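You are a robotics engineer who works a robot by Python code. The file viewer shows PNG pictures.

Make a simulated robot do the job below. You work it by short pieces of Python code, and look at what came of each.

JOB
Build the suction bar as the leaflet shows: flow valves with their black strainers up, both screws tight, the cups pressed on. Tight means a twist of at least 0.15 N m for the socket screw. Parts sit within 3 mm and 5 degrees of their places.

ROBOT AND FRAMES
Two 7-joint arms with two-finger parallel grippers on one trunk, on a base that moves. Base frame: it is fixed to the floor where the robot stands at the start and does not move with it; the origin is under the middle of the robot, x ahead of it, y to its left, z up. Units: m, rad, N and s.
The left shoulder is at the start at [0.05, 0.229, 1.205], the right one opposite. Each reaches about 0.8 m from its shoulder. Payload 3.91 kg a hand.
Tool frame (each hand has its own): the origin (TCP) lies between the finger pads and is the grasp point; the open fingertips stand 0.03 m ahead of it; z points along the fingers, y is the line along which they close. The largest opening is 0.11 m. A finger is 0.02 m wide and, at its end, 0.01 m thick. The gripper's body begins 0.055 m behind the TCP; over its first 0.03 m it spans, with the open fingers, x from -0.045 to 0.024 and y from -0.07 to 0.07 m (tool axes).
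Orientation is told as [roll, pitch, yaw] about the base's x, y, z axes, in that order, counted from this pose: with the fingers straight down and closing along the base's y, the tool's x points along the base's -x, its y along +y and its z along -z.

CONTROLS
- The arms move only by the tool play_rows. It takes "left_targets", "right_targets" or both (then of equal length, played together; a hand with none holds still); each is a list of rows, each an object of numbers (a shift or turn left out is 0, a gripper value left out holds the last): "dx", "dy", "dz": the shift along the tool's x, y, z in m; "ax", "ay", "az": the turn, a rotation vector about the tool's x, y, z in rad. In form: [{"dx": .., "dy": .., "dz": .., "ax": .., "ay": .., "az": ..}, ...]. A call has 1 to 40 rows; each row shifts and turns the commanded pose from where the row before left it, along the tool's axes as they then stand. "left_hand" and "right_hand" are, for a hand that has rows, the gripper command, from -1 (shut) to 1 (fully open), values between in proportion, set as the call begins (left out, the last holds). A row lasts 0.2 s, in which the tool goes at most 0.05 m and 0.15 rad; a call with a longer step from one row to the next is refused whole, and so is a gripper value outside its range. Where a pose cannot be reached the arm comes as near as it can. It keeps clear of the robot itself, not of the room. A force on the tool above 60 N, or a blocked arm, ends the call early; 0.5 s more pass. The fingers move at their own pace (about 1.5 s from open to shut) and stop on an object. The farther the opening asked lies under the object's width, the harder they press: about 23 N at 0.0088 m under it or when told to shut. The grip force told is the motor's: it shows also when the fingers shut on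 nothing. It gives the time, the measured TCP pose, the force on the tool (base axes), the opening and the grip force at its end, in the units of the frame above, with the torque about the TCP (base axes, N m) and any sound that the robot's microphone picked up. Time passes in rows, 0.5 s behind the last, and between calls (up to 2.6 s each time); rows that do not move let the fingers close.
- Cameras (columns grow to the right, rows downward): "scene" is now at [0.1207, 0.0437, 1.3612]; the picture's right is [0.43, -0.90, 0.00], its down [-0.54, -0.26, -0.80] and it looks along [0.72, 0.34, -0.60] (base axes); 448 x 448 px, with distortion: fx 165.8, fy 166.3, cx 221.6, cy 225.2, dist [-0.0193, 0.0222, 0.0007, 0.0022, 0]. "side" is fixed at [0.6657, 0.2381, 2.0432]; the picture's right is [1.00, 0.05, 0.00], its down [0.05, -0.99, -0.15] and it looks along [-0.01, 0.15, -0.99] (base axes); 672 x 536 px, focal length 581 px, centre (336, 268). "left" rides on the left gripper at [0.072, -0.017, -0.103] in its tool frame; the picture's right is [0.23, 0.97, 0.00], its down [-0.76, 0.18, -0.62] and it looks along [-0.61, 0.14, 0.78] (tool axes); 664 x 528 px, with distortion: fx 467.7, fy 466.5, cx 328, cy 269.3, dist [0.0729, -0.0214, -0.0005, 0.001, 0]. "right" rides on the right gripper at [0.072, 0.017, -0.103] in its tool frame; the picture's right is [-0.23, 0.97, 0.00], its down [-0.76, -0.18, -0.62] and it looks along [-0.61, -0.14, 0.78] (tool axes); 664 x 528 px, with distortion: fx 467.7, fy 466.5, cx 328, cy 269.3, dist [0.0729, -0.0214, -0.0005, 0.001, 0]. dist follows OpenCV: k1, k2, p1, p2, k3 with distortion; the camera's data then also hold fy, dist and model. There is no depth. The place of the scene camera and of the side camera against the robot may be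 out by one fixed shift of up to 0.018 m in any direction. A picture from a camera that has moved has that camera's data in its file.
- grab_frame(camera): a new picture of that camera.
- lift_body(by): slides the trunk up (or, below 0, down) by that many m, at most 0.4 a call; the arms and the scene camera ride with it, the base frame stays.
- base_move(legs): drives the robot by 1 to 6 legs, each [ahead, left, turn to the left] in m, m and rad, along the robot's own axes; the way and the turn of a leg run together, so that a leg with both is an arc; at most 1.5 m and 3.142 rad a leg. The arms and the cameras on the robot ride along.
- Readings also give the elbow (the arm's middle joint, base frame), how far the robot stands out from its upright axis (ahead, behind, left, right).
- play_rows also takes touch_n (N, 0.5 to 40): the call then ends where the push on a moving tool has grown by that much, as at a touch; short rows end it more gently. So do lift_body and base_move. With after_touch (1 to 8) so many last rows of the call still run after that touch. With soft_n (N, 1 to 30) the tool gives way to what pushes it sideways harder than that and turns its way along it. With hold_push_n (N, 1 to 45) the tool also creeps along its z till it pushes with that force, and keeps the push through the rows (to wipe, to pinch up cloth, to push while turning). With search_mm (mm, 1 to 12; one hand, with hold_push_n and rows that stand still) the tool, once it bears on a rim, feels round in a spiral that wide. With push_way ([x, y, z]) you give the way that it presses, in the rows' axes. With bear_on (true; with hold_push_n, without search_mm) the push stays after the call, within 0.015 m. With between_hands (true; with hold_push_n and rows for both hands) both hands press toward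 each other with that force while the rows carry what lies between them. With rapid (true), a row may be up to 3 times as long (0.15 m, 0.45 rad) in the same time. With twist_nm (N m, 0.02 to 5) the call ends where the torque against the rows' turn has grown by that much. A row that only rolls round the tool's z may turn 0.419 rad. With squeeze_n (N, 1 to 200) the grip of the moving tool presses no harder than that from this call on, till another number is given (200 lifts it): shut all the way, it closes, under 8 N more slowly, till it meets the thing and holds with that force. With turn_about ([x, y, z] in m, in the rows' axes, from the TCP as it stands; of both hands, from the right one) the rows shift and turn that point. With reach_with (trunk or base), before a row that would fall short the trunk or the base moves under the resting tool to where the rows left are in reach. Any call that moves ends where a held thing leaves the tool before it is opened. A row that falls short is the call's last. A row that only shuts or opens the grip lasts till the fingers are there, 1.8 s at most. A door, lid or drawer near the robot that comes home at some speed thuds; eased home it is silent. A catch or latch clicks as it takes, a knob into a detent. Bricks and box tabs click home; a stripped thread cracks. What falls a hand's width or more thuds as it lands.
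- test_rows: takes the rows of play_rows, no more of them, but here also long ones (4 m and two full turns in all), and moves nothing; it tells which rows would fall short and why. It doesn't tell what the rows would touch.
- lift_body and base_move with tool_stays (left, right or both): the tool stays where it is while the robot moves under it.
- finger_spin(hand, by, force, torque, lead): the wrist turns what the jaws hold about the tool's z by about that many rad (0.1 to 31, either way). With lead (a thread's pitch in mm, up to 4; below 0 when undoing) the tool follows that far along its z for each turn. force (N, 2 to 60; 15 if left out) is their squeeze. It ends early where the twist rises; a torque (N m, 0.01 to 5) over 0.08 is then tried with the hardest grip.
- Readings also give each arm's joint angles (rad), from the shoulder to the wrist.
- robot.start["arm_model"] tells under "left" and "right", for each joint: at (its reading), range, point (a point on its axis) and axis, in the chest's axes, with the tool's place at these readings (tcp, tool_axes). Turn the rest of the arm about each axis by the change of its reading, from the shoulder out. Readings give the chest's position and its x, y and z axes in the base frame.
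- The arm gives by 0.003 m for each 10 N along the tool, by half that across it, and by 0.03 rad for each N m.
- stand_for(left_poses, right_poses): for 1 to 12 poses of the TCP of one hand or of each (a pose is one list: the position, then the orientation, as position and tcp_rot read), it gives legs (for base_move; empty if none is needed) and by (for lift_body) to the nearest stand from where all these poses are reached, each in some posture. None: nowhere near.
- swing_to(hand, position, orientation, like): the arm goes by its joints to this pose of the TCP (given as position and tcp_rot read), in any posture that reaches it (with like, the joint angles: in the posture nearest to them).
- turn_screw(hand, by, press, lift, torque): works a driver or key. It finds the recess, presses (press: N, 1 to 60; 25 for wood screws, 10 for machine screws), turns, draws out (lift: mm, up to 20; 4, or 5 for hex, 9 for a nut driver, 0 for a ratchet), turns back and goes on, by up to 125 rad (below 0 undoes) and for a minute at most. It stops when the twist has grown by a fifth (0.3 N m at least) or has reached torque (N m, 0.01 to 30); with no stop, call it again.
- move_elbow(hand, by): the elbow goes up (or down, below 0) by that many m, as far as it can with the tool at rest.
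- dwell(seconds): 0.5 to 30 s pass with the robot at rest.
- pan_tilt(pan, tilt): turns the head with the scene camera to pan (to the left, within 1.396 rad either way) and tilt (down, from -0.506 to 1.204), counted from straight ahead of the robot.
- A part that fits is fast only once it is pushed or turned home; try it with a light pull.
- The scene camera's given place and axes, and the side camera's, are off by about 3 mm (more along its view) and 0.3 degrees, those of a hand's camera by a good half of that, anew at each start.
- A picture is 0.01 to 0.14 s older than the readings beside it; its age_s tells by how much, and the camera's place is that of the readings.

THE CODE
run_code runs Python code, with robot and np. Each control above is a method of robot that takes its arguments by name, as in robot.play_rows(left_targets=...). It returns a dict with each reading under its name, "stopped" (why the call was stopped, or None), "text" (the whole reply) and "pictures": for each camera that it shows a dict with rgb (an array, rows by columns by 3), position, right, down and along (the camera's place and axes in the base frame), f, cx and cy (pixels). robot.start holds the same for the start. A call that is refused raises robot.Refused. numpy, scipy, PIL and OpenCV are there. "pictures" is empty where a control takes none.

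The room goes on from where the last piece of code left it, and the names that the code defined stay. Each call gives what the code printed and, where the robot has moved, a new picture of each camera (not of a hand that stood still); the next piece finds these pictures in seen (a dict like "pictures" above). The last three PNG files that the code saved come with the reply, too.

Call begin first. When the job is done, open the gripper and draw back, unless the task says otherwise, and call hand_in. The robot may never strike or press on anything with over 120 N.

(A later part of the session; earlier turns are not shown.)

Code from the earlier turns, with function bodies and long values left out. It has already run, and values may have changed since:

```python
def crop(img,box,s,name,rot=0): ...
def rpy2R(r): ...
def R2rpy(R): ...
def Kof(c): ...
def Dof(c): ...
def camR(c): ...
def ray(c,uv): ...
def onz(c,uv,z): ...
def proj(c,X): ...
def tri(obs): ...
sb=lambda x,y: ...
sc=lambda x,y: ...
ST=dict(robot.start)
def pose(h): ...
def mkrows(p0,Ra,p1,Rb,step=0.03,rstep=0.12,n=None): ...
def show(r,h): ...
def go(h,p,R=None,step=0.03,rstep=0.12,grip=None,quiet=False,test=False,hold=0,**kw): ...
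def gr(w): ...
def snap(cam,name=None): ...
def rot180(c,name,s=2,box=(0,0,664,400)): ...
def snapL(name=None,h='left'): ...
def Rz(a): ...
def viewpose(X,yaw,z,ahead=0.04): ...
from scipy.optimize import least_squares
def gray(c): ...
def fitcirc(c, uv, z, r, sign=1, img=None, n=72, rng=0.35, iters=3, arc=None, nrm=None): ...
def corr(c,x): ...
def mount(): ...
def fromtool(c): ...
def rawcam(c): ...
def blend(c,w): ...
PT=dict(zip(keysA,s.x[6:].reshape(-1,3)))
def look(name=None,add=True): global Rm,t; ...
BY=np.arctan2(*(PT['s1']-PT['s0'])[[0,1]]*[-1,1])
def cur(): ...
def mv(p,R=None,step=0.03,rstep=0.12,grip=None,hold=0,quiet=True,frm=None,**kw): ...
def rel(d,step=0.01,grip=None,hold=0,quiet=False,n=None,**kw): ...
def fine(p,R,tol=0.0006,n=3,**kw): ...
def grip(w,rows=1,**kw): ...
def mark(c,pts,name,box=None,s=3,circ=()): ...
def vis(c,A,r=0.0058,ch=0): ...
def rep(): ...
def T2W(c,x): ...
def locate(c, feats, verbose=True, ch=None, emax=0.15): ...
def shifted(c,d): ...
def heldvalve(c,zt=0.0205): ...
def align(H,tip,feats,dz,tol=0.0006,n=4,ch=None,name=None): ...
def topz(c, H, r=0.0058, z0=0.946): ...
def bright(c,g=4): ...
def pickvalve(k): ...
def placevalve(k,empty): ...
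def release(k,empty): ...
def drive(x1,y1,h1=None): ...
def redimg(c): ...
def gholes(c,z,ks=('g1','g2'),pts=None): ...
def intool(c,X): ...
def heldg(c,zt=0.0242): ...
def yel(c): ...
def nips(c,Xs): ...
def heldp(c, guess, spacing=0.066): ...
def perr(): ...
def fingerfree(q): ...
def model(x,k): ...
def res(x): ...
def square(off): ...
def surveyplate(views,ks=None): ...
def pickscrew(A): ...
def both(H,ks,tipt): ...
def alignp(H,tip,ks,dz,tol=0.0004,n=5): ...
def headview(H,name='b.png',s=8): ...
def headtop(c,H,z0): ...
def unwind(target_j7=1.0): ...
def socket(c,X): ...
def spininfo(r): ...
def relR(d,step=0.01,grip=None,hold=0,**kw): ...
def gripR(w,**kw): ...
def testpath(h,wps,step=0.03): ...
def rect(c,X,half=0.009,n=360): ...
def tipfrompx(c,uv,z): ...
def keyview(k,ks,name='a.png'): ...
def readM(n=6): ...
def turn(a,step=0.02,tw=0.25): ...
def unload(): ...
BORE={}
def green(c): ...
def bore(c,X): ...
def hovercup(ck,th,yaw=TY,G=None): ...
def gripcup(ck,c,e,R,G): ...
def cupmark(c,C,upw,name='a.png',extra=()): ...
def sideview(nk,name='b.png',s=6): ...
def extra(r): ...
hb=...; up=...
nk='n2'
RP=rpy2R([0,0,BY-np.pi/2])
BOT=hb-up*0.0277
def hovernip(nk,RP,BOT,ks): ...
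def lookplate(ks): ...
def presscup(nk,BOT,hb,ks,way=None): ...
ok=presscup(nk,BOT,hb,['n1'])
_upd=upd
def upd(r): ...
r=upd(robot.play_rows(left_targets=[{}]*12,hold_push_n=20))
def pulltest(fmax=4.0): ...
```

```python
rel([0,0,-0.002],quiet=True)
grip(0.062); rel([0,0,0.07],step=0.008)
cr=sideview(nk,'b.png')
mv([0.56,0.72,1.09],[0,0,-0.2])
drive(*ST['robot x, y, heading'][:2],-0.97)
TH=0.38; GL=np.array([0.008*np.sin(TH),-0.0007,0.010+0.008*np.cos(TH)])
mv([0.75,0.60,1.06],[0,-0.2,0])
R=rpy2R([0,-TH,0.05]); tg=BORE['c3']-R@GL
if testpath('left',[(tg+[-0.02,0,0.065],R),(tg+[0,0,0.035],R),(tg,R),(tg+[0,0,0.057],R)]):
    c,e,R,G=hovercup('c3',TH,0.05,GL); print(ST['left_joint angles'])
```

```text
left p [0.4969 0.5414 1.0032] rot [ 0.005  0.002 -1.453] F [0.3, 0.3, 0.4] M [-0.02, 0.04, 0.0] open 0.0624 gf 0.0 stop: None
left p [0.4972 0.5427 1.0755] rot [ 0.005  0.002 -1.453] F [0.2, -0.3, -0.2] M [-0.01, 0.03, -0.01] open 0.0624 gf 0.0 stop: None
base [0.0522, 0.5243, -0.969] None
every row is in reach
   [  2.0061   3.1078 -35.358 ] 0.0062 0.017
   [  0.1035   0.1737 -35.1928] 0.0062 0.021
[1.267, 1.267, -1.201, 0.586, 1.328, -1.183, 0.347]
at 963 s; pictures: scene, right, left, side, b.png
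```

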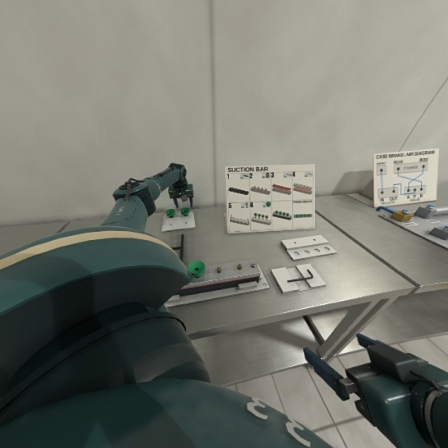

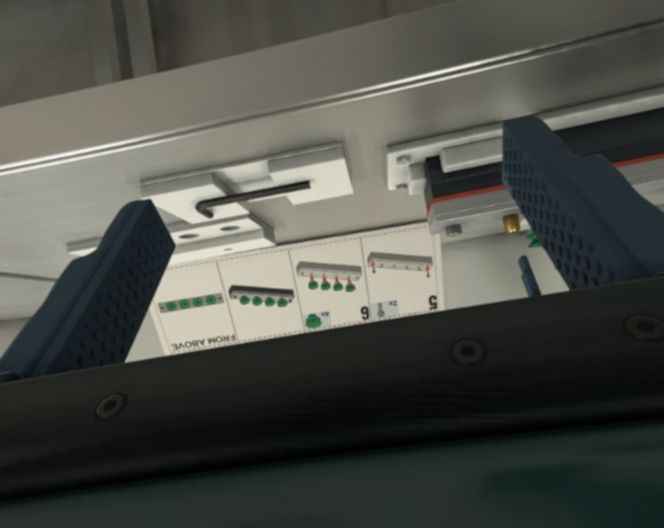

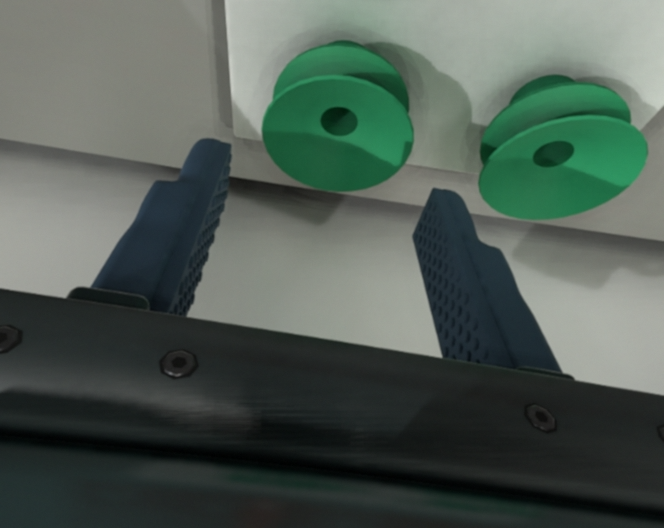

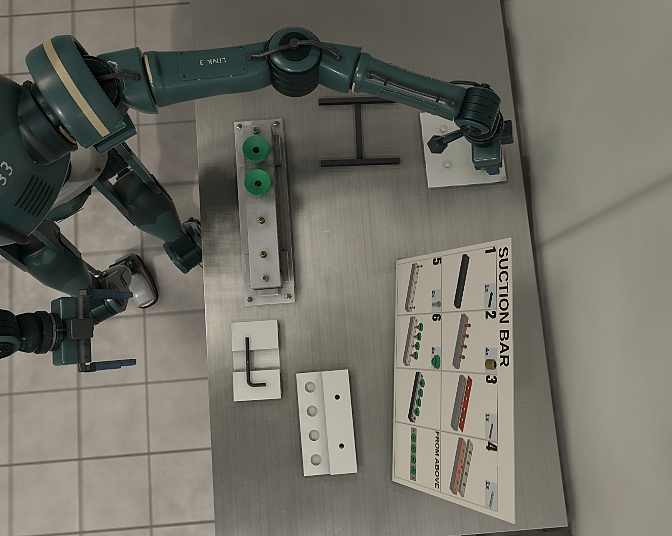

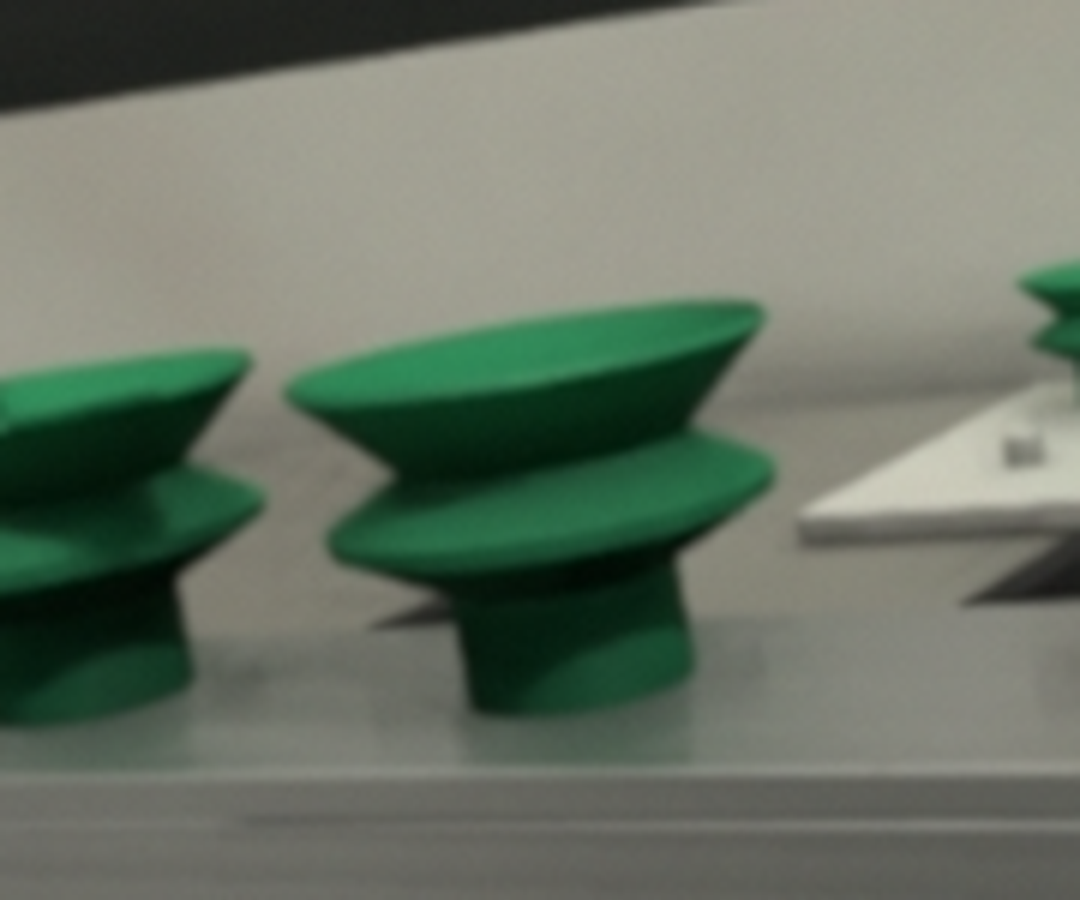

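```python
res_=gripcup('c3',c,e,R,G)
if res_: hb,up=res_
```

```text
left p [0.9364 0.6281 0.9533] rot [ 0.    -0.379  0.049] F [0.1, -0.2, -1.0] M [0.04, -0.01, 0.02] open 0.0624 gf 0.1 stop: None
  before [ 5.3512  0.5893 16.5031] [-0.0002 -0.3779  0.0485]
left p [0.9363 0.6281 0.9535] rot [ 0.    -0.379  0.049] F [0.2, -0.2, 0.1] M [-0.02, -0.01, -0.04] open 0.048 gf 23.6 stop: None
left p [0.9363 0.6282 0.9535] rot [ 0.    -0.379  0.049] F [0.2, 0.2, -0.2] M [0.0, -0.01, 0.01] open 0.048 gf 23.8 stop: None
  gripped [ 5.1682 -0.8492 16.7327] [-0.3691 -0.0005 -0.9294]
left p [0.9353 0.6287 1.0108] rot [ 0.    -0.381  0.047] F [0.0, -0.2, -0.4] M [-0.01, 0.01, 0.0] open 0.048 gf 22.7 stop: None
  lifted [ 5.1841 -0.845  16.7264] 0.006196350806431038 0.06548076537022393
at 970 s; pictures: scene, left, side, a.png
```

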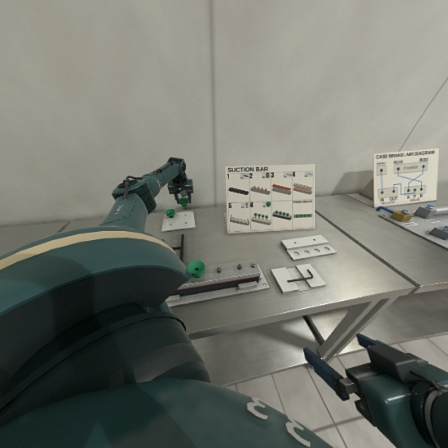

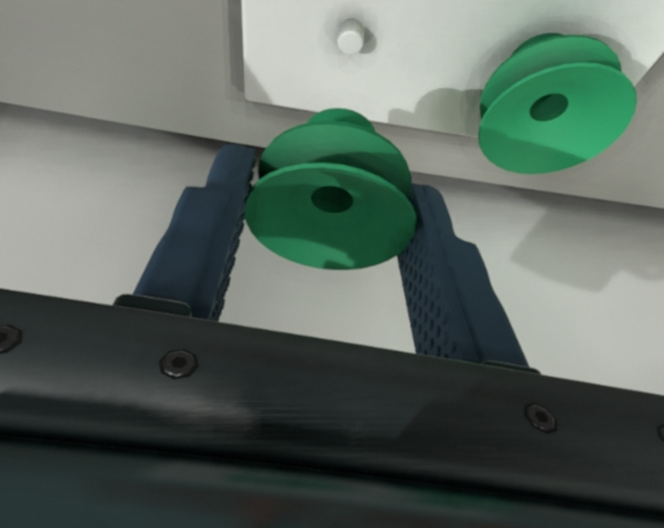

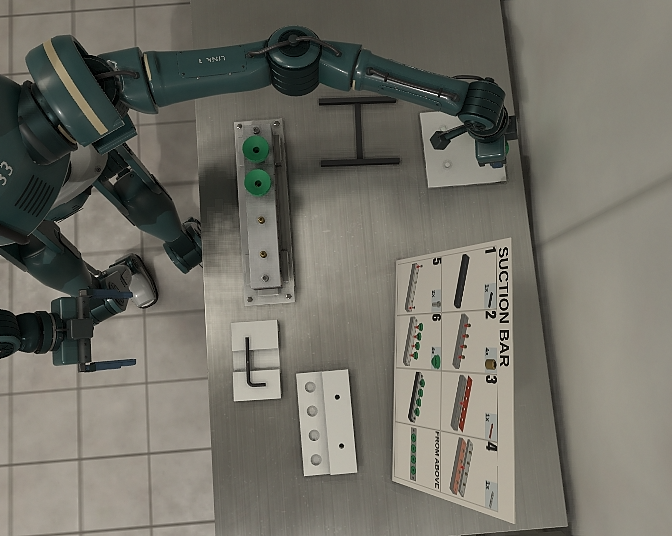

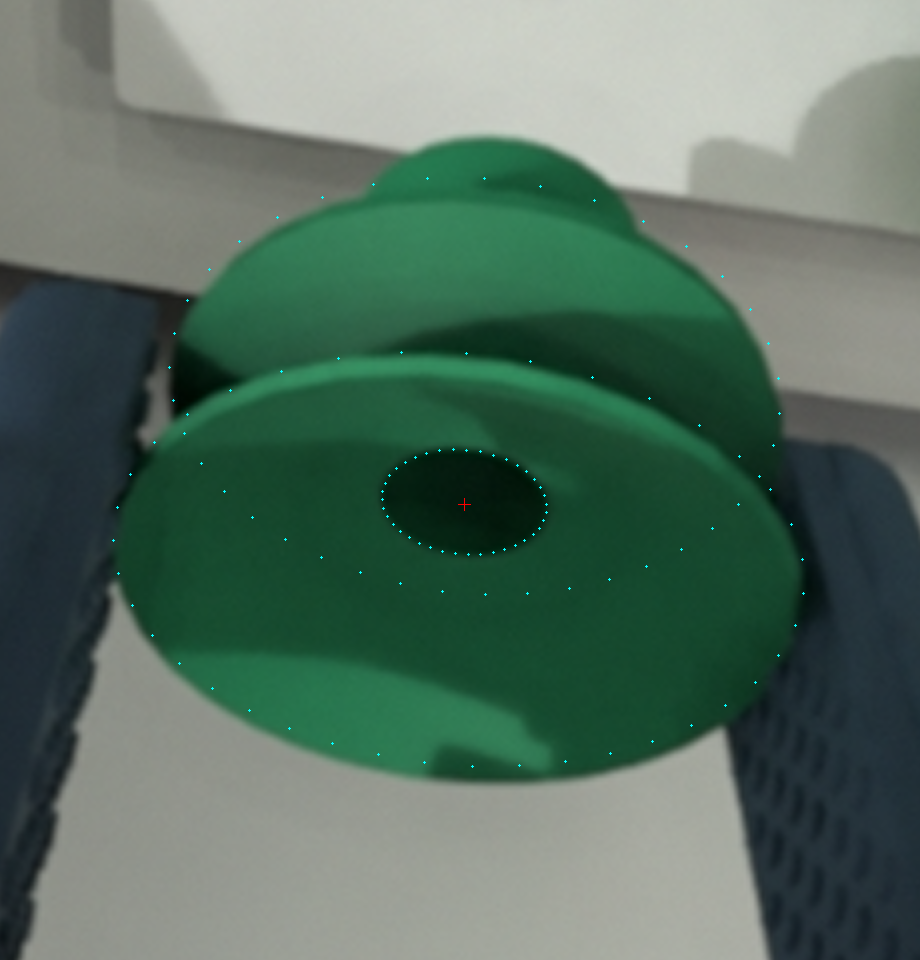

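```python
RP=rpy2R([0,-TH,BY-np.pi/2]); BOT=hb-up*0.0277
tg=PT['n1']-RP@BOT; print(tg)
ok=testpath('left',[([0.90,0.62,1.06],[0,-TH,0.05]),([0.75,0.60,1.09],[0,-TH,-0.2]),([0.62,0.50,1.10],[0,-TH,-0.8]),([tg[0],tg[1],1.09],RP),(tg+[0,0,0.05],RP),(tg-[0,0,0.016],RP)])
print(ok)
if ok:
    mv([0.90,0.62,1.06],[0,-TH,0.05],step=0.02)
    mv([0.75,0.60,1.09],[0,-TH,-0.2],step=0.025)
    mv([0.62,0.50,1.10],[0,-TH,-0.8],step=0.025,rstep=0.1)
    r=mv([tg[0],tg[1],1.09],RP,step=0.025,rstep=0.1,quiet=False)
    c=look(); C,r_,e_=bore(c,T2W(c,hb)); print('in hand',intool(c,C)*1000,r_,e_)
```

```text
[0.5054 0.4787 1.0204]
every row is in reach
True
left p [0.5062 0.4799 1.0916] rot [ 0.008 -0.38  -1.455] F [0.0, 0.7, -0.3] M [-0.03, 0.03, 0.02] open 0.048 gf 22.9 stop: None
in hand [ 5.1685 -0.8295 16.7327] 0.006139936381318482 0.06862876684001146
at 977 s; pictures: scene, left, side
```

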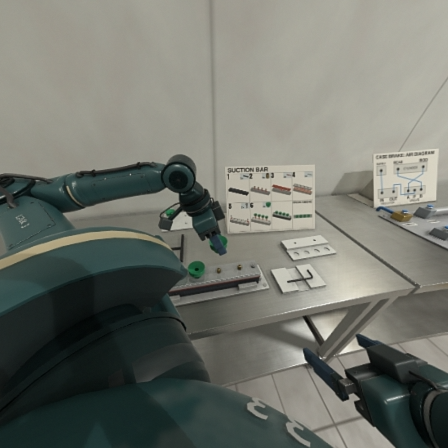

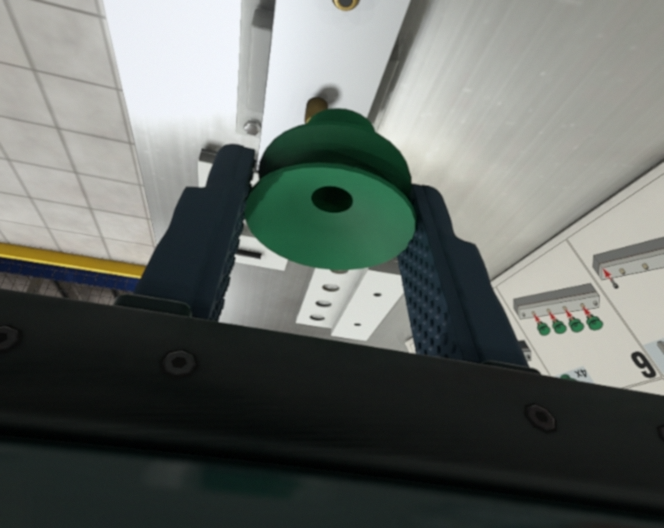

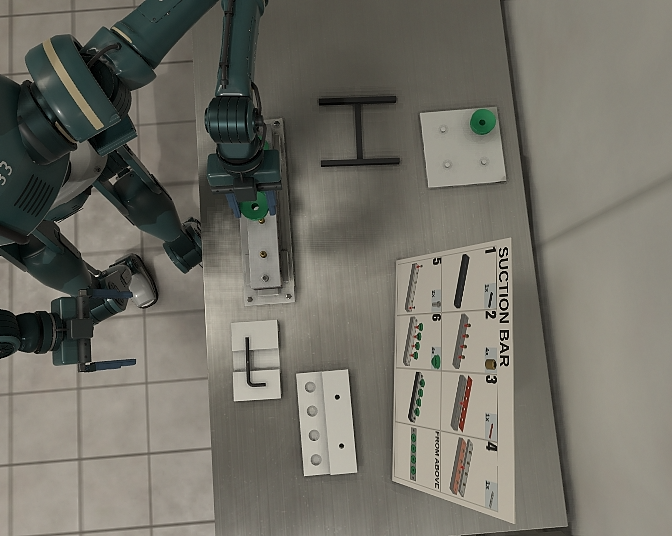

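```python
mv(tg+[0,0,0.04],RP,step=0.015)
c=look()
for k in ['n0','n1']:
    X=PT[k]; q=proj(c,X); C,r_,q2,e=fitcirc(c,q,X[2],0.0024,img=yel(c),n=36,rng=0.5,iters=4); print(k,q,(C-X)*1000,r_,e)
mark(c,[PT['n0'],PT['n1'],T2W(c,BOT)],'a.png',(200,0,460,260),s=3)
print(R2rpy(c['R']), (T2W(c,BOT)-PT['n1'])*1000)
```

```text
n0 [316.0055 174.3888] [-0.0331  1.2784  0.    ] 0.0018376188969633652 0.17145858185887053
n1 [351.5836  55.6866] [-0.9783 -1.3728  0.    ] 0.0023721841233837245 0.014790758366426283
[-0.0041 -0.3783 -1.4433] [-2.1569 -0.3665 38.5994]
at 978 s; pictures: scene, left, side, a.png
```

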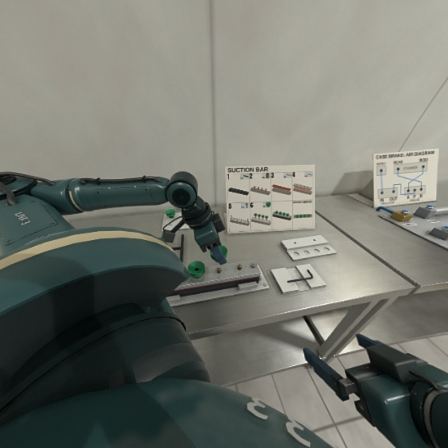

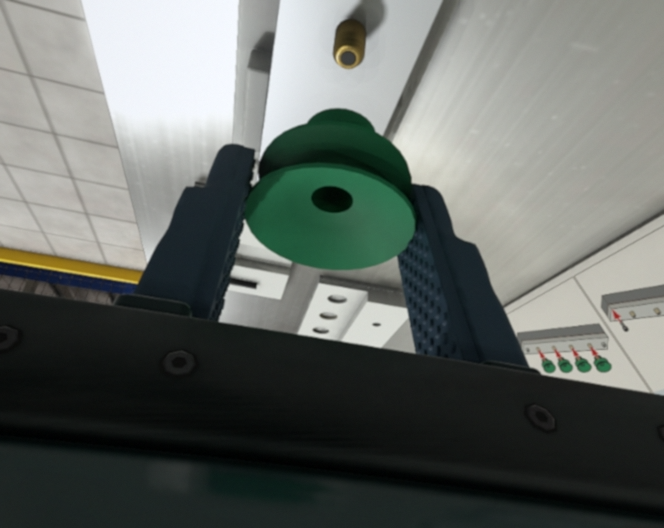

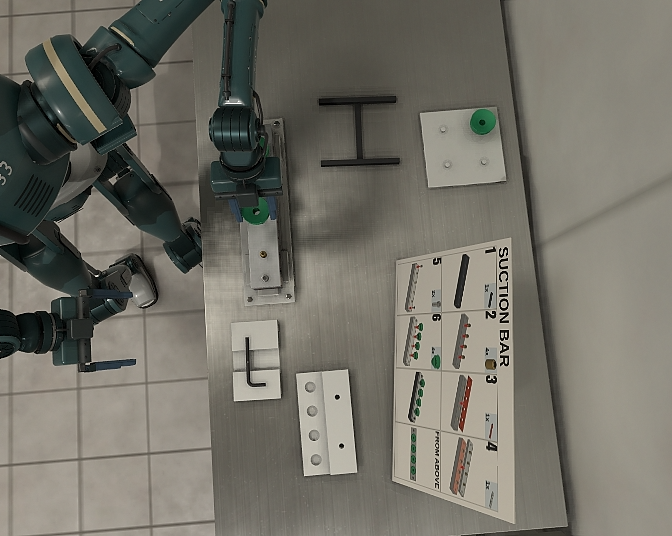

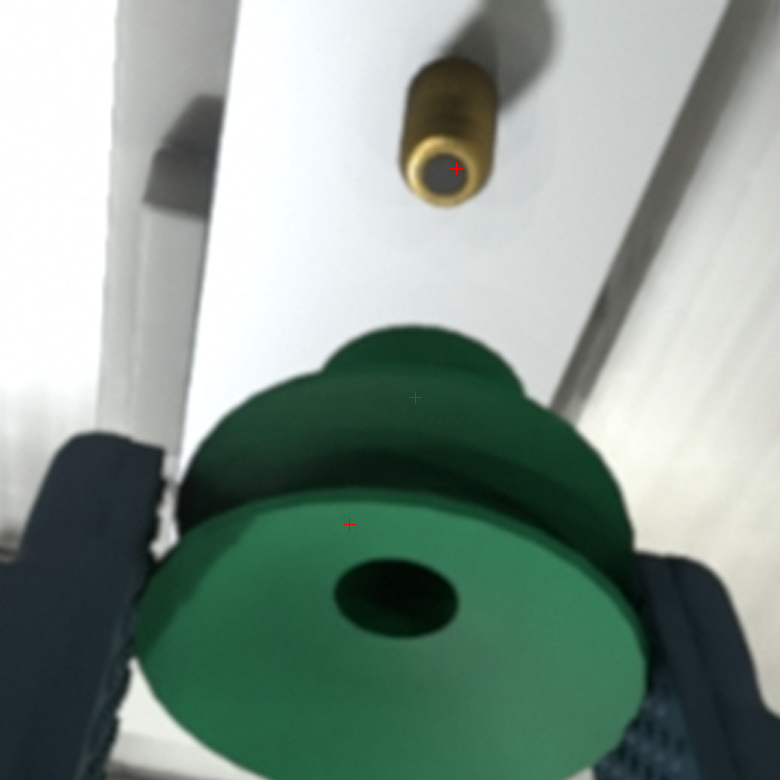

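```python
def nipfit(nk):
    c=look(); X=PT[nk]; q=proj(c,X); C,r_,q2,e=fitcirc(c,q,X[2],0.0024,img=yel(c),n=36,rng=0.5,iters=5)
    return c,C,r_,e
def alignn(nk,BOT,dz,n=5,tol=0.0004):
    for i in range(n+1):
        c,C,r_,e_=nipfit(nk); e=C+[0,0,dz]-T2W(c,BOT); print('  al',i,e*1000,'nip',(C-PT[nk])*1000,round(r_*1000,2),round(e_,3))
        if e_>0.1 or (np.linalg.norm(e[:2])<tol and abs(e[2])<0.0015) or i==n: break
        r=rel([e[0]*0.6,e[1]*0.6,e[2] if abs(e[2])>0.001 else 0],step=0.004,quiet=True,touch_n=3)
        if r['stopped']: break
    return c,C,e
c,C,e=alignn('n1',BOT,0.022)
mark(c,[C,T2W(c,BOT)],'a.png',(200,0,460,260),s=3)
```

```text
al 0 [  1.1796  -0.9906 -16.5994] nip [-0.9773 -1.3572  0.    ] 2.38 0.03
  al 1 [ 0.5226 -0.6339 -1.4411] nip [ 0.4241 -1.2493  0.    ] 3.53 0.451
at 979 s; pictures: scene, left, side, a.png
```

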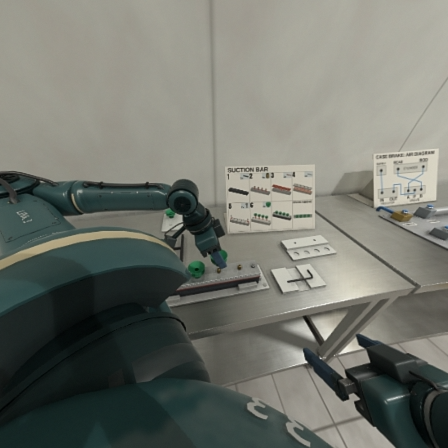

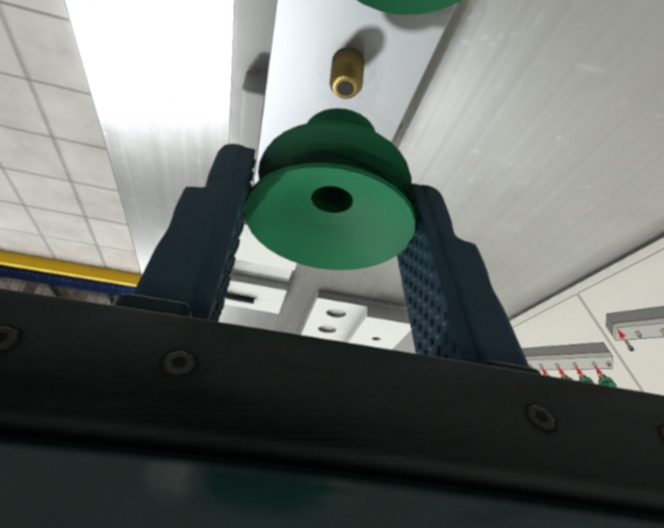

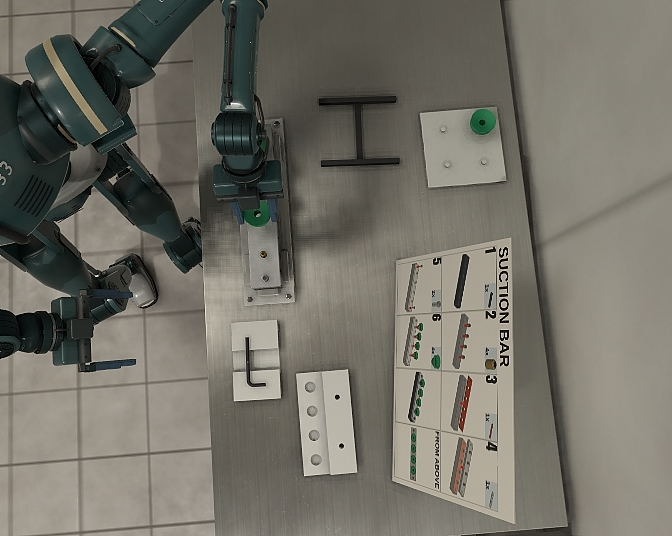

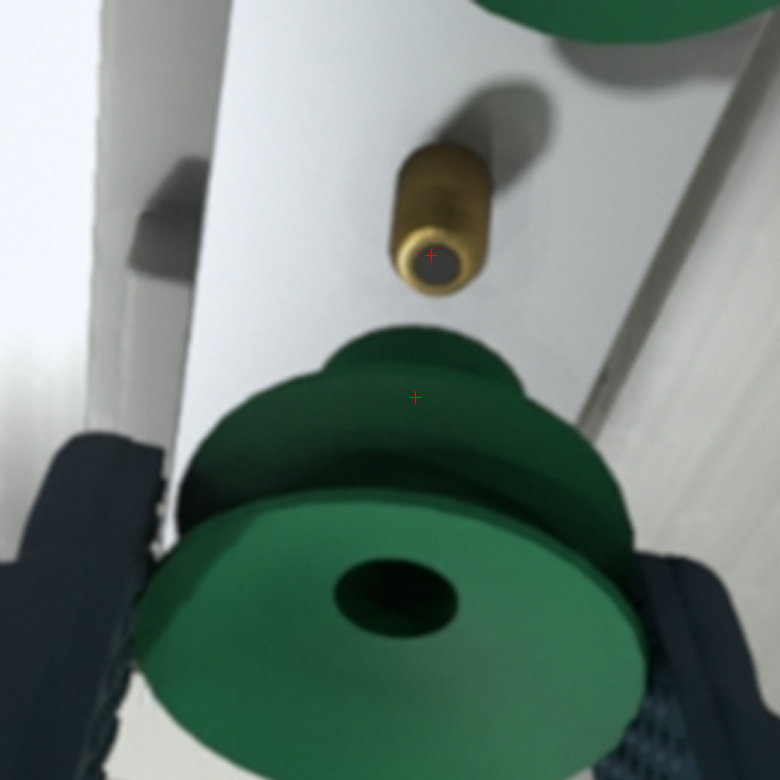

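```python
def nipfit(nk):
    c=look(); X=PT[nk]; q=proj(c,X); Y=yel(c); best=None
    for du in (-6,-3,0,3,6):
        for dv in (-6,-3,0,3,6):
            try: C,r_,q2,e=fitcirc(c,q+[du,dv],X[2],0.0024,img=Y,n=24,rng=0.5,iters=3)
            except Exception: continue
            s=e+abs(r_-0.0024)*300
            if best is None or s<best[0]: best=(s,q2)
    C,r_,q2,e=fitcirc(c,best[1],X[2],0.0024,img=Y,n=36,rng=0.5,iters=3)
    return c,C,r_,e
c,C,e=alignn('n1',BOT,0.019)
print(c['p'],R2rpy(c['R']),ST['left_position'])
mark(c,[C,T2W(c,BOT)],'a.png',(200,0,460,260),s=3)
```

```text
al 0 [ 1.5157 -1.6655 -4.4411] nip [ 1.4173 -2.2809  0.    ] 2.44 0.024
  al 1 [0.7804 0.354  0.2678] nip [-0.2081 -0.5855  0.    ] 2.48 0.032
  al 2 [0.8098 0.3055 0.2678] nip [-0.1556 -0.6321  0.    ] 2.48 0.026
  al 3 [0.743  0.3024 0.1532] nip [-0.0947 -0.6434  0.    ] 2.43 0.022
  al 4 [-0.4879  0.8173  0.7338] nip [ 0.2399 -1.3563  0.    ] 2.42 0.017
  al 5 [-0.4506  0.8496  0.8554] nip [ 0.1942 -1.2623  0.    ] 2.42 0.017
[0.5061 0.4766 1.0385] [-0.0028 -0.3782 -1.4422] [0.5066, 0.4768, 1.0382]
at 982 s; pictures: scene, left, side, a.png
```

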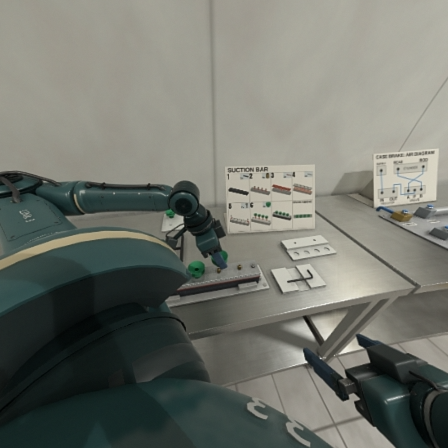

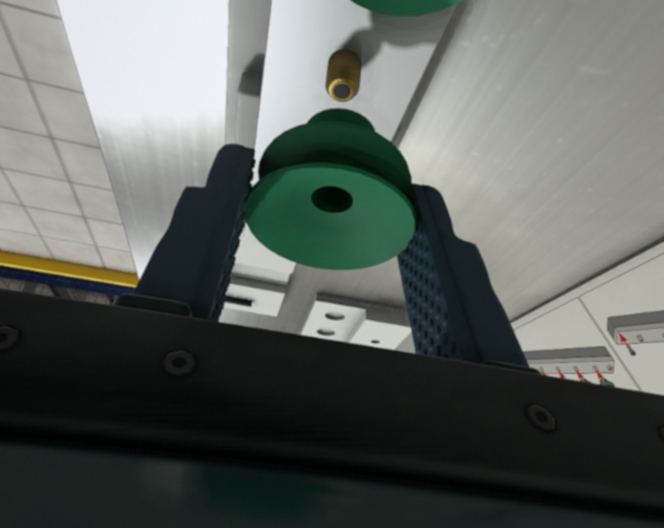

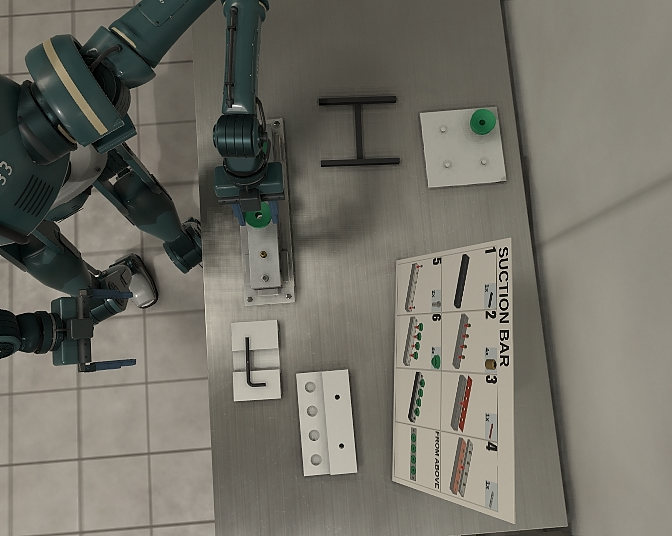

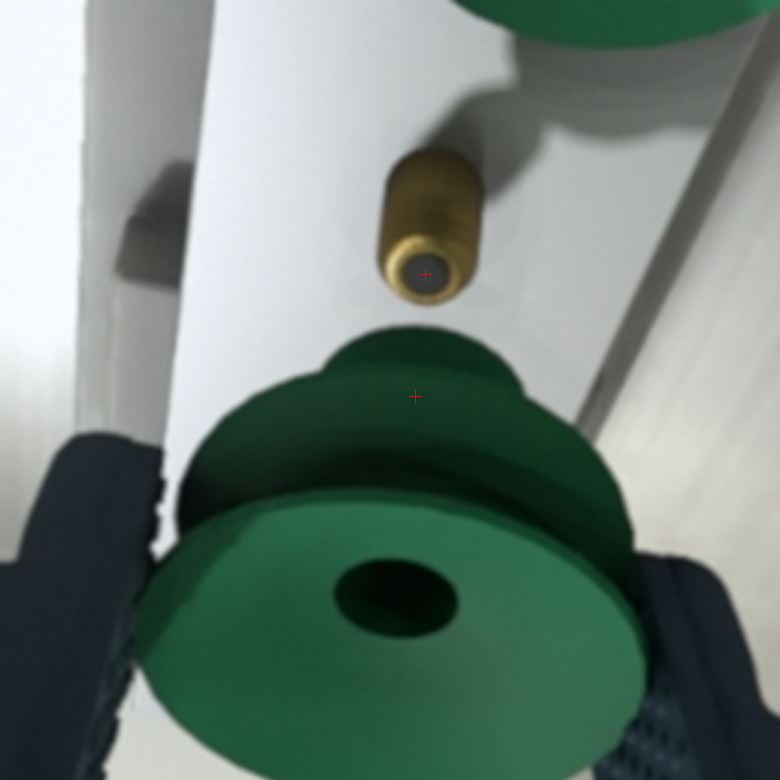

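```python
r=rel([-0.0002,0.0005,-0.008],step=0.002,touch_n=3)
c,C,r_,e_=nipfit('n1'); print((C-PT['n1'])*1000,r_,e_,(T2W(c,BOT)-C)*1000)
mark(c,[C,T2W(c,BOT)],'a.png',(200,0,460,260),s=3)
```

```text
left p [0.5063 0.4773 1.031 ] rot [-0.003 -0.378 -1.442] F [-0.5, 0.0, -1.0] M [0.0, -0.01, -0.01] open 0.048 gf 22.9 stop: None
[-0.8586 -1.1296  0.    ] 0.002454441634580896 0.10223062244327338 [ 1.2457 -0.6615 10.5478]
at 983 s; pictures: scene, left, side, a.png
```

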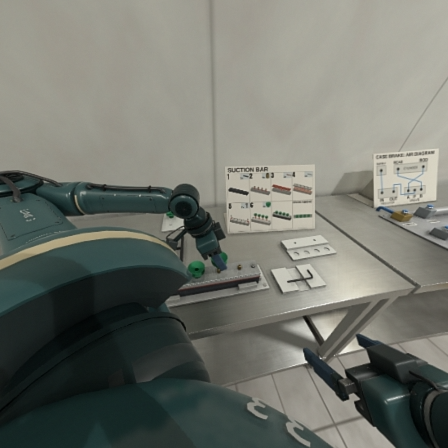

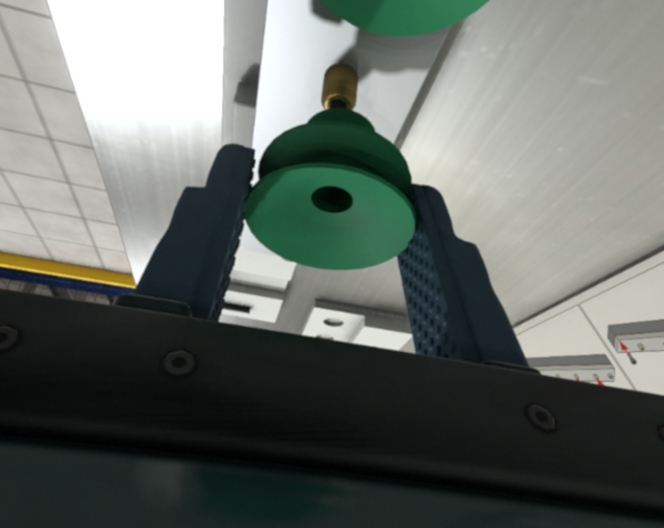

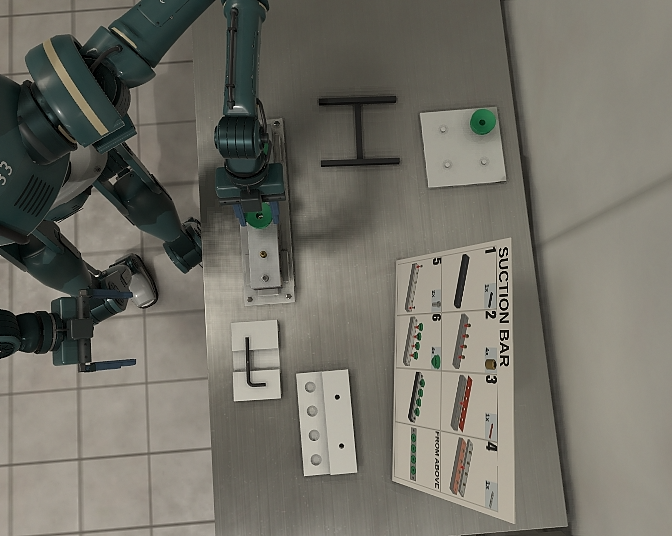

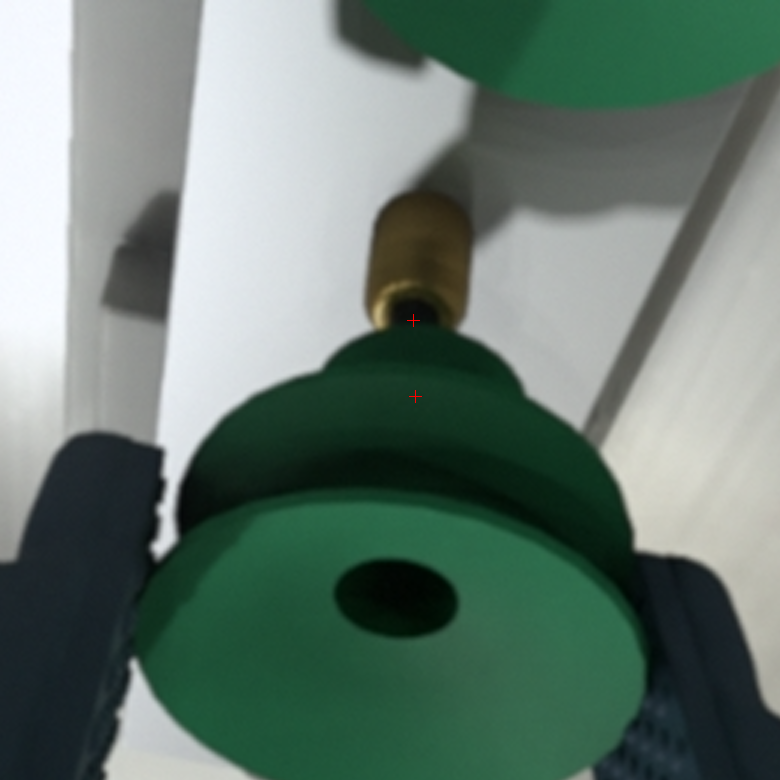

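```python
r=rel([-0.0008,0.0005,-0.007],step=0.002,touch_n=3)
ok=presscup('n1',BOT,hb,[],way=-up); print(ok)
```

```text
left p [0.507  0.477  1.0245] rot [-0.002 -0.38  -1.445] F [0.3, 0.0, 0.1] M [0.0, 0.02, 0.01] open 0.048 gf 23.1 stop: None
  >> heard: snap
left p [0.5056 0.4795 1.0062] rot [-0.014 -0.38  -1.438] F [1.4, 1.0, 1.0] M [-0.13, 0.38, -0.03] open 0.048 gf 22.9 stop: stopped in row 20 (left hand): the force on the tool changed by as much as was asked; the commanded pose now lies on the row's line, as far along as the tool got
down [ -1.3065   0.3502 -14.5786] in hand [-0.0325 -0.0129  0.0131]
left p [0.5055 0.4795 1.0061] rot [-0.011 -0.386 -1.441] F [-0.3, 2.7, 14.9] M [-0.09, 0.29, 0.01] open 0.048 gf 23.4 stop: None
[]
pressed [ -1.4758  -0.3468 -14.4038]
pull [0.38, 2.6, -2.73] 1.006 []
False
at 997 s; pictures: scene, left, side
```

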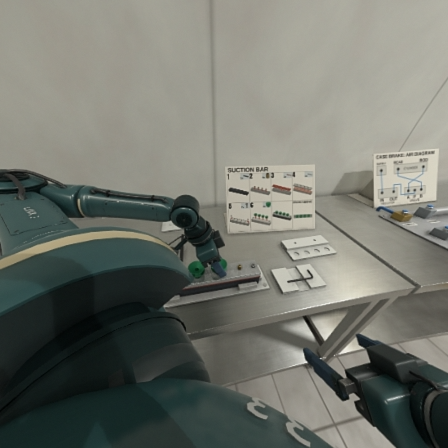

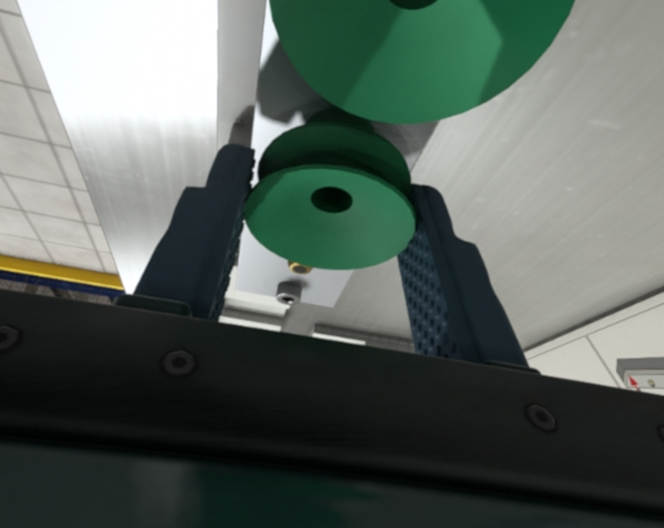

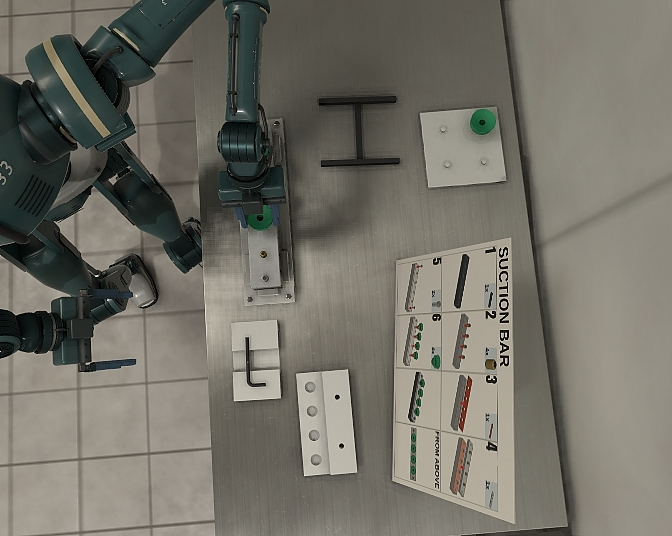

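```python
rel([0,0,-0.001]); grip(0.062); r=rel([0,0,0.08],step=0.008,touch_n=4)
R1=rpy2R([0,-TH,0.05]); t1=BORE['c1']-R1@GL
print(GL,t1)
ok=testpath('left',[([0.62,0.50,1.11],[0,-TH,-0.8]),([0.75,0.60,1.09],[0,-0.3,-0.1]),(t1+[-0.02,0,0.065],R1),(t1,R1)])
```

```text
left p [0.5056 0.4795 1.006 ] rot [-0.009 -0.38  -1.441] F [1.4, 1.5, 3.5] M [0.0, 0.28, -0.01] open 0.048 gf 22.7 stop: None
left p [0.5046 0.4798 1.0055] rot [-0.001 -0.384 -1.445] F [-0.4, -0.7, -0.6] M [-0.04, 0.03, 0.0] open 0.0619 gf 0.0 stop: None
left p [0.5026 0.4789 1.0848] rot [ 0.001 -0.384 -1.445] F [-0.9, 0.3, 0.5] M [0.0, -0.03, 0.02] open 0.0619 gf 0.1 stop: None
[ 0.003  -0.0007  0.0174] [0.9245 0.7037 0.953 ]
every row is in reach
at 1002 s; pictures: scene, left, side
```

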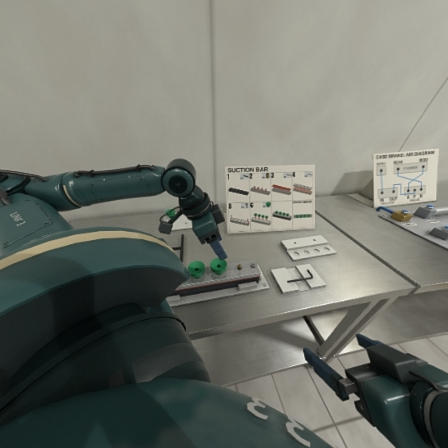

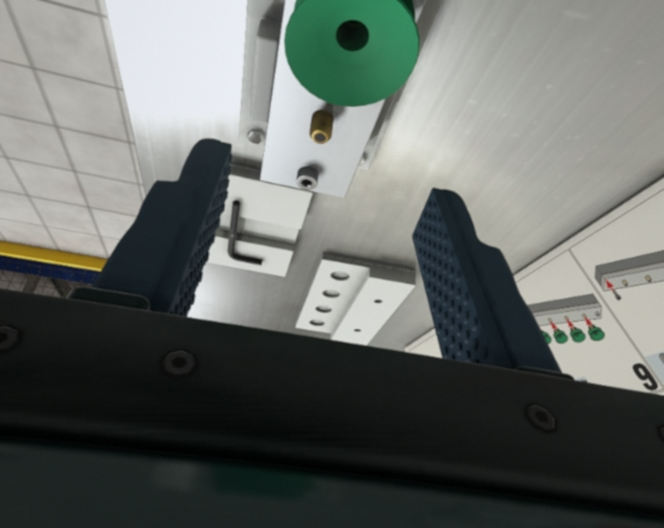

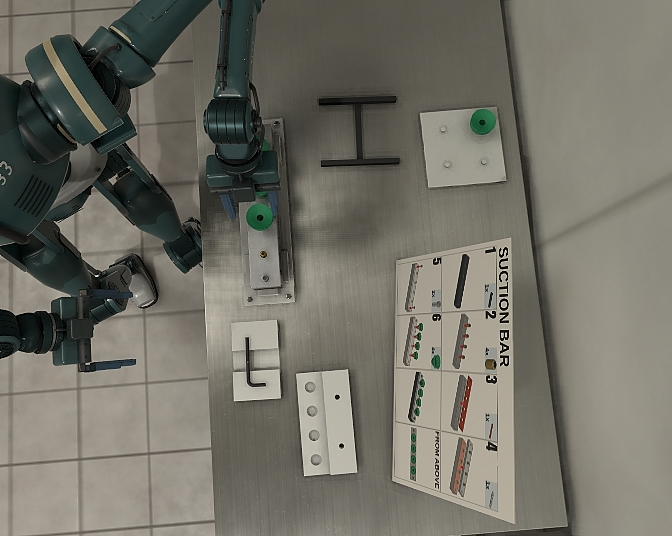

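```python
mv([0.62,0.50,1.11],[0,-TH,-0.8],step=0.025,rstep=0.1)
mv([0.75,0.60,1.09],[0,-0.3,-0.1],step=0.025,rstep=0.1)
c,e,R,G=hovercup('c1',TH,0.05,GL)
C,r_,e_=bore(c,BORE['c1']); print((C-BORE['c1'])*1000); cupmark(c,C,np.array([0,0,1.]))
print(ST['left_position'],ST['left_joint angles'])
```

```text
[ -0.5853   3.3799 -33.5143] 0.0062 0.022
   [ -0.4908   1.2684 -34.1033] 0.0062 0.025
   [ -0.3773  -0.9818 -33.391 ] 0.0062 0.017
[-0.61   -0.0421  0.    ]
[0.9255, 0.704, 0.9871] [1.169, 1.414, -1.225, 0.627, 1.485, -1.124, 0.248]
at 1011 s; pictures: scene, left, side, a.png
```

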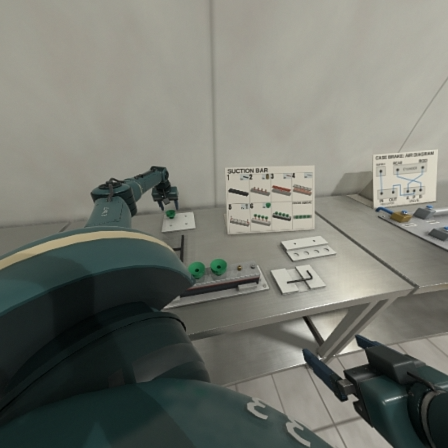

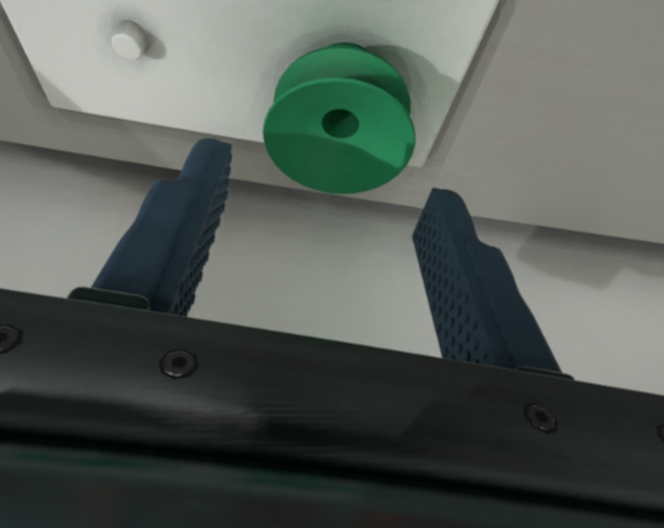

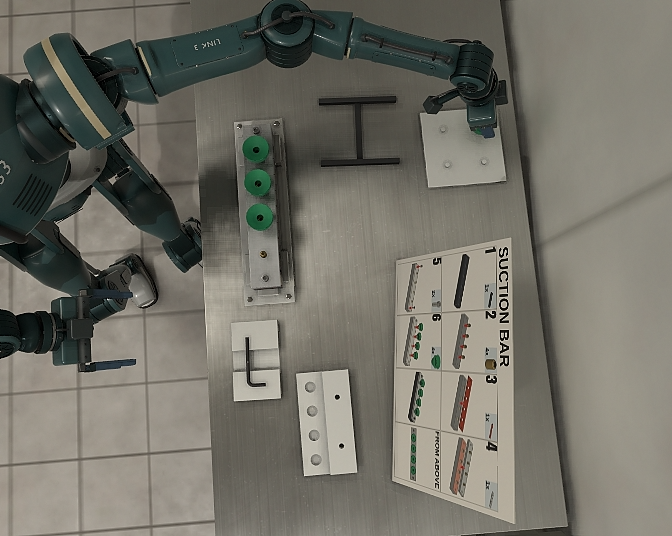

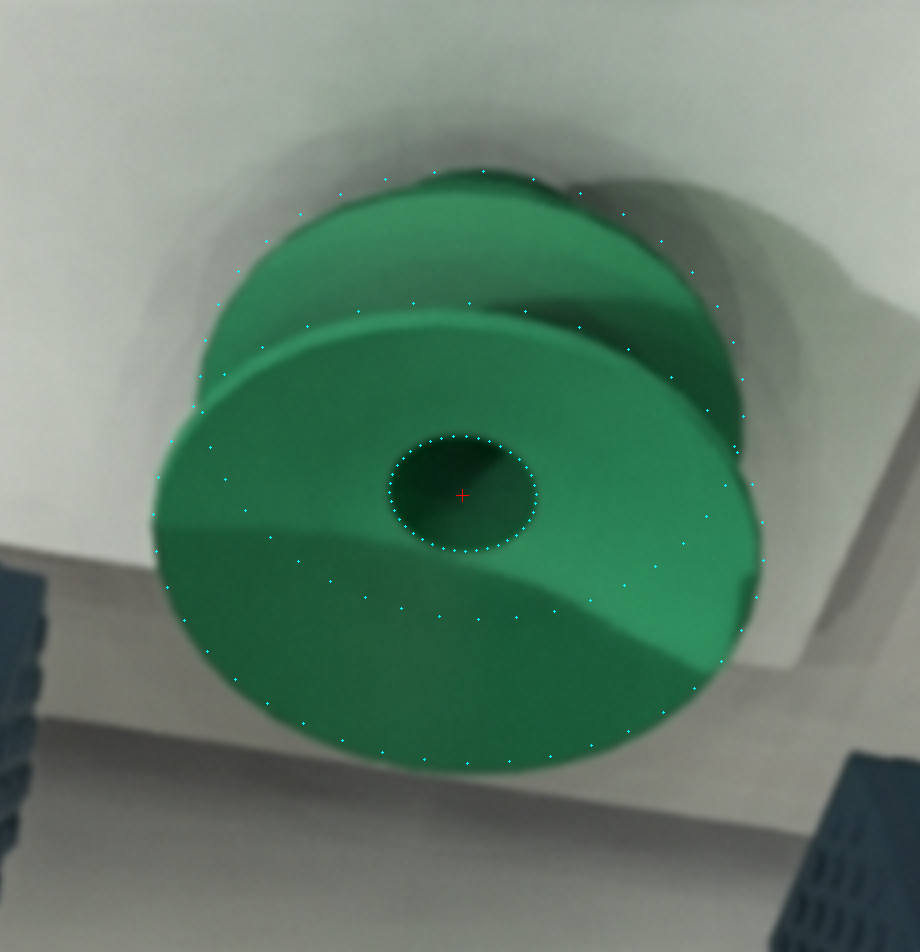

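```python
c=look(); C,r_,e_=bore(c,BORE['c1']); e=C-T2W(c,G); print(e*1000)
res=gripcup('c1',c,e,R,G)
if res is not None: hb,up=res; print(hb,up)
```

```text
[ -0.1542   0.6642 -34.0806]
left p [0.9237 0.7022 0.9515] rot [ 0.001 -0.376  0.053] F [0.7, 0.2, -0.3] M [0.02, 0.01, 0.01] open 0.0619 gf 0.0 stop: None
  before [ 2.1626  0.4631 15.9089] [ 0.0024 -0.3767  0.0524]
left p [0.9236 0.7022 0.9515] rot [ 0.002 -0.381  0.051] F [0.1, -0.2, 0.4] M [-0.02, -0.02, -0.01] open 0.0484 gf 22.9 stop: None
left p [0.9236 0.7022 0.9515] rot [ 0.002 -0.381  0.051] F [0.2, 0.0, 0.1] M [0.02, -0.02, -0.04] open 0.0484 gf 23.1 stop: None
  gripped [ 2.7882 -1.0945 14.95  ] [-0.3723  0.0006 -0.9281]
left p [0.9241 0.7035 1.0108] rot [ 0.001 -0.382  0.052] F [0.5, -0.5, 0.1] M [0.0, -0.01, -0.03] open 0.0484 gf 23.0 stop: None
  lifted [ 2.806  -1.1075 14.9428] 0.006094838751831572 0.05052201951535494
[ 0.0028 -0.0011  0.0149] [-0.3723  0.0006 -0.9281]
at 1018 s; pictures: scene, left, side, a.png
```

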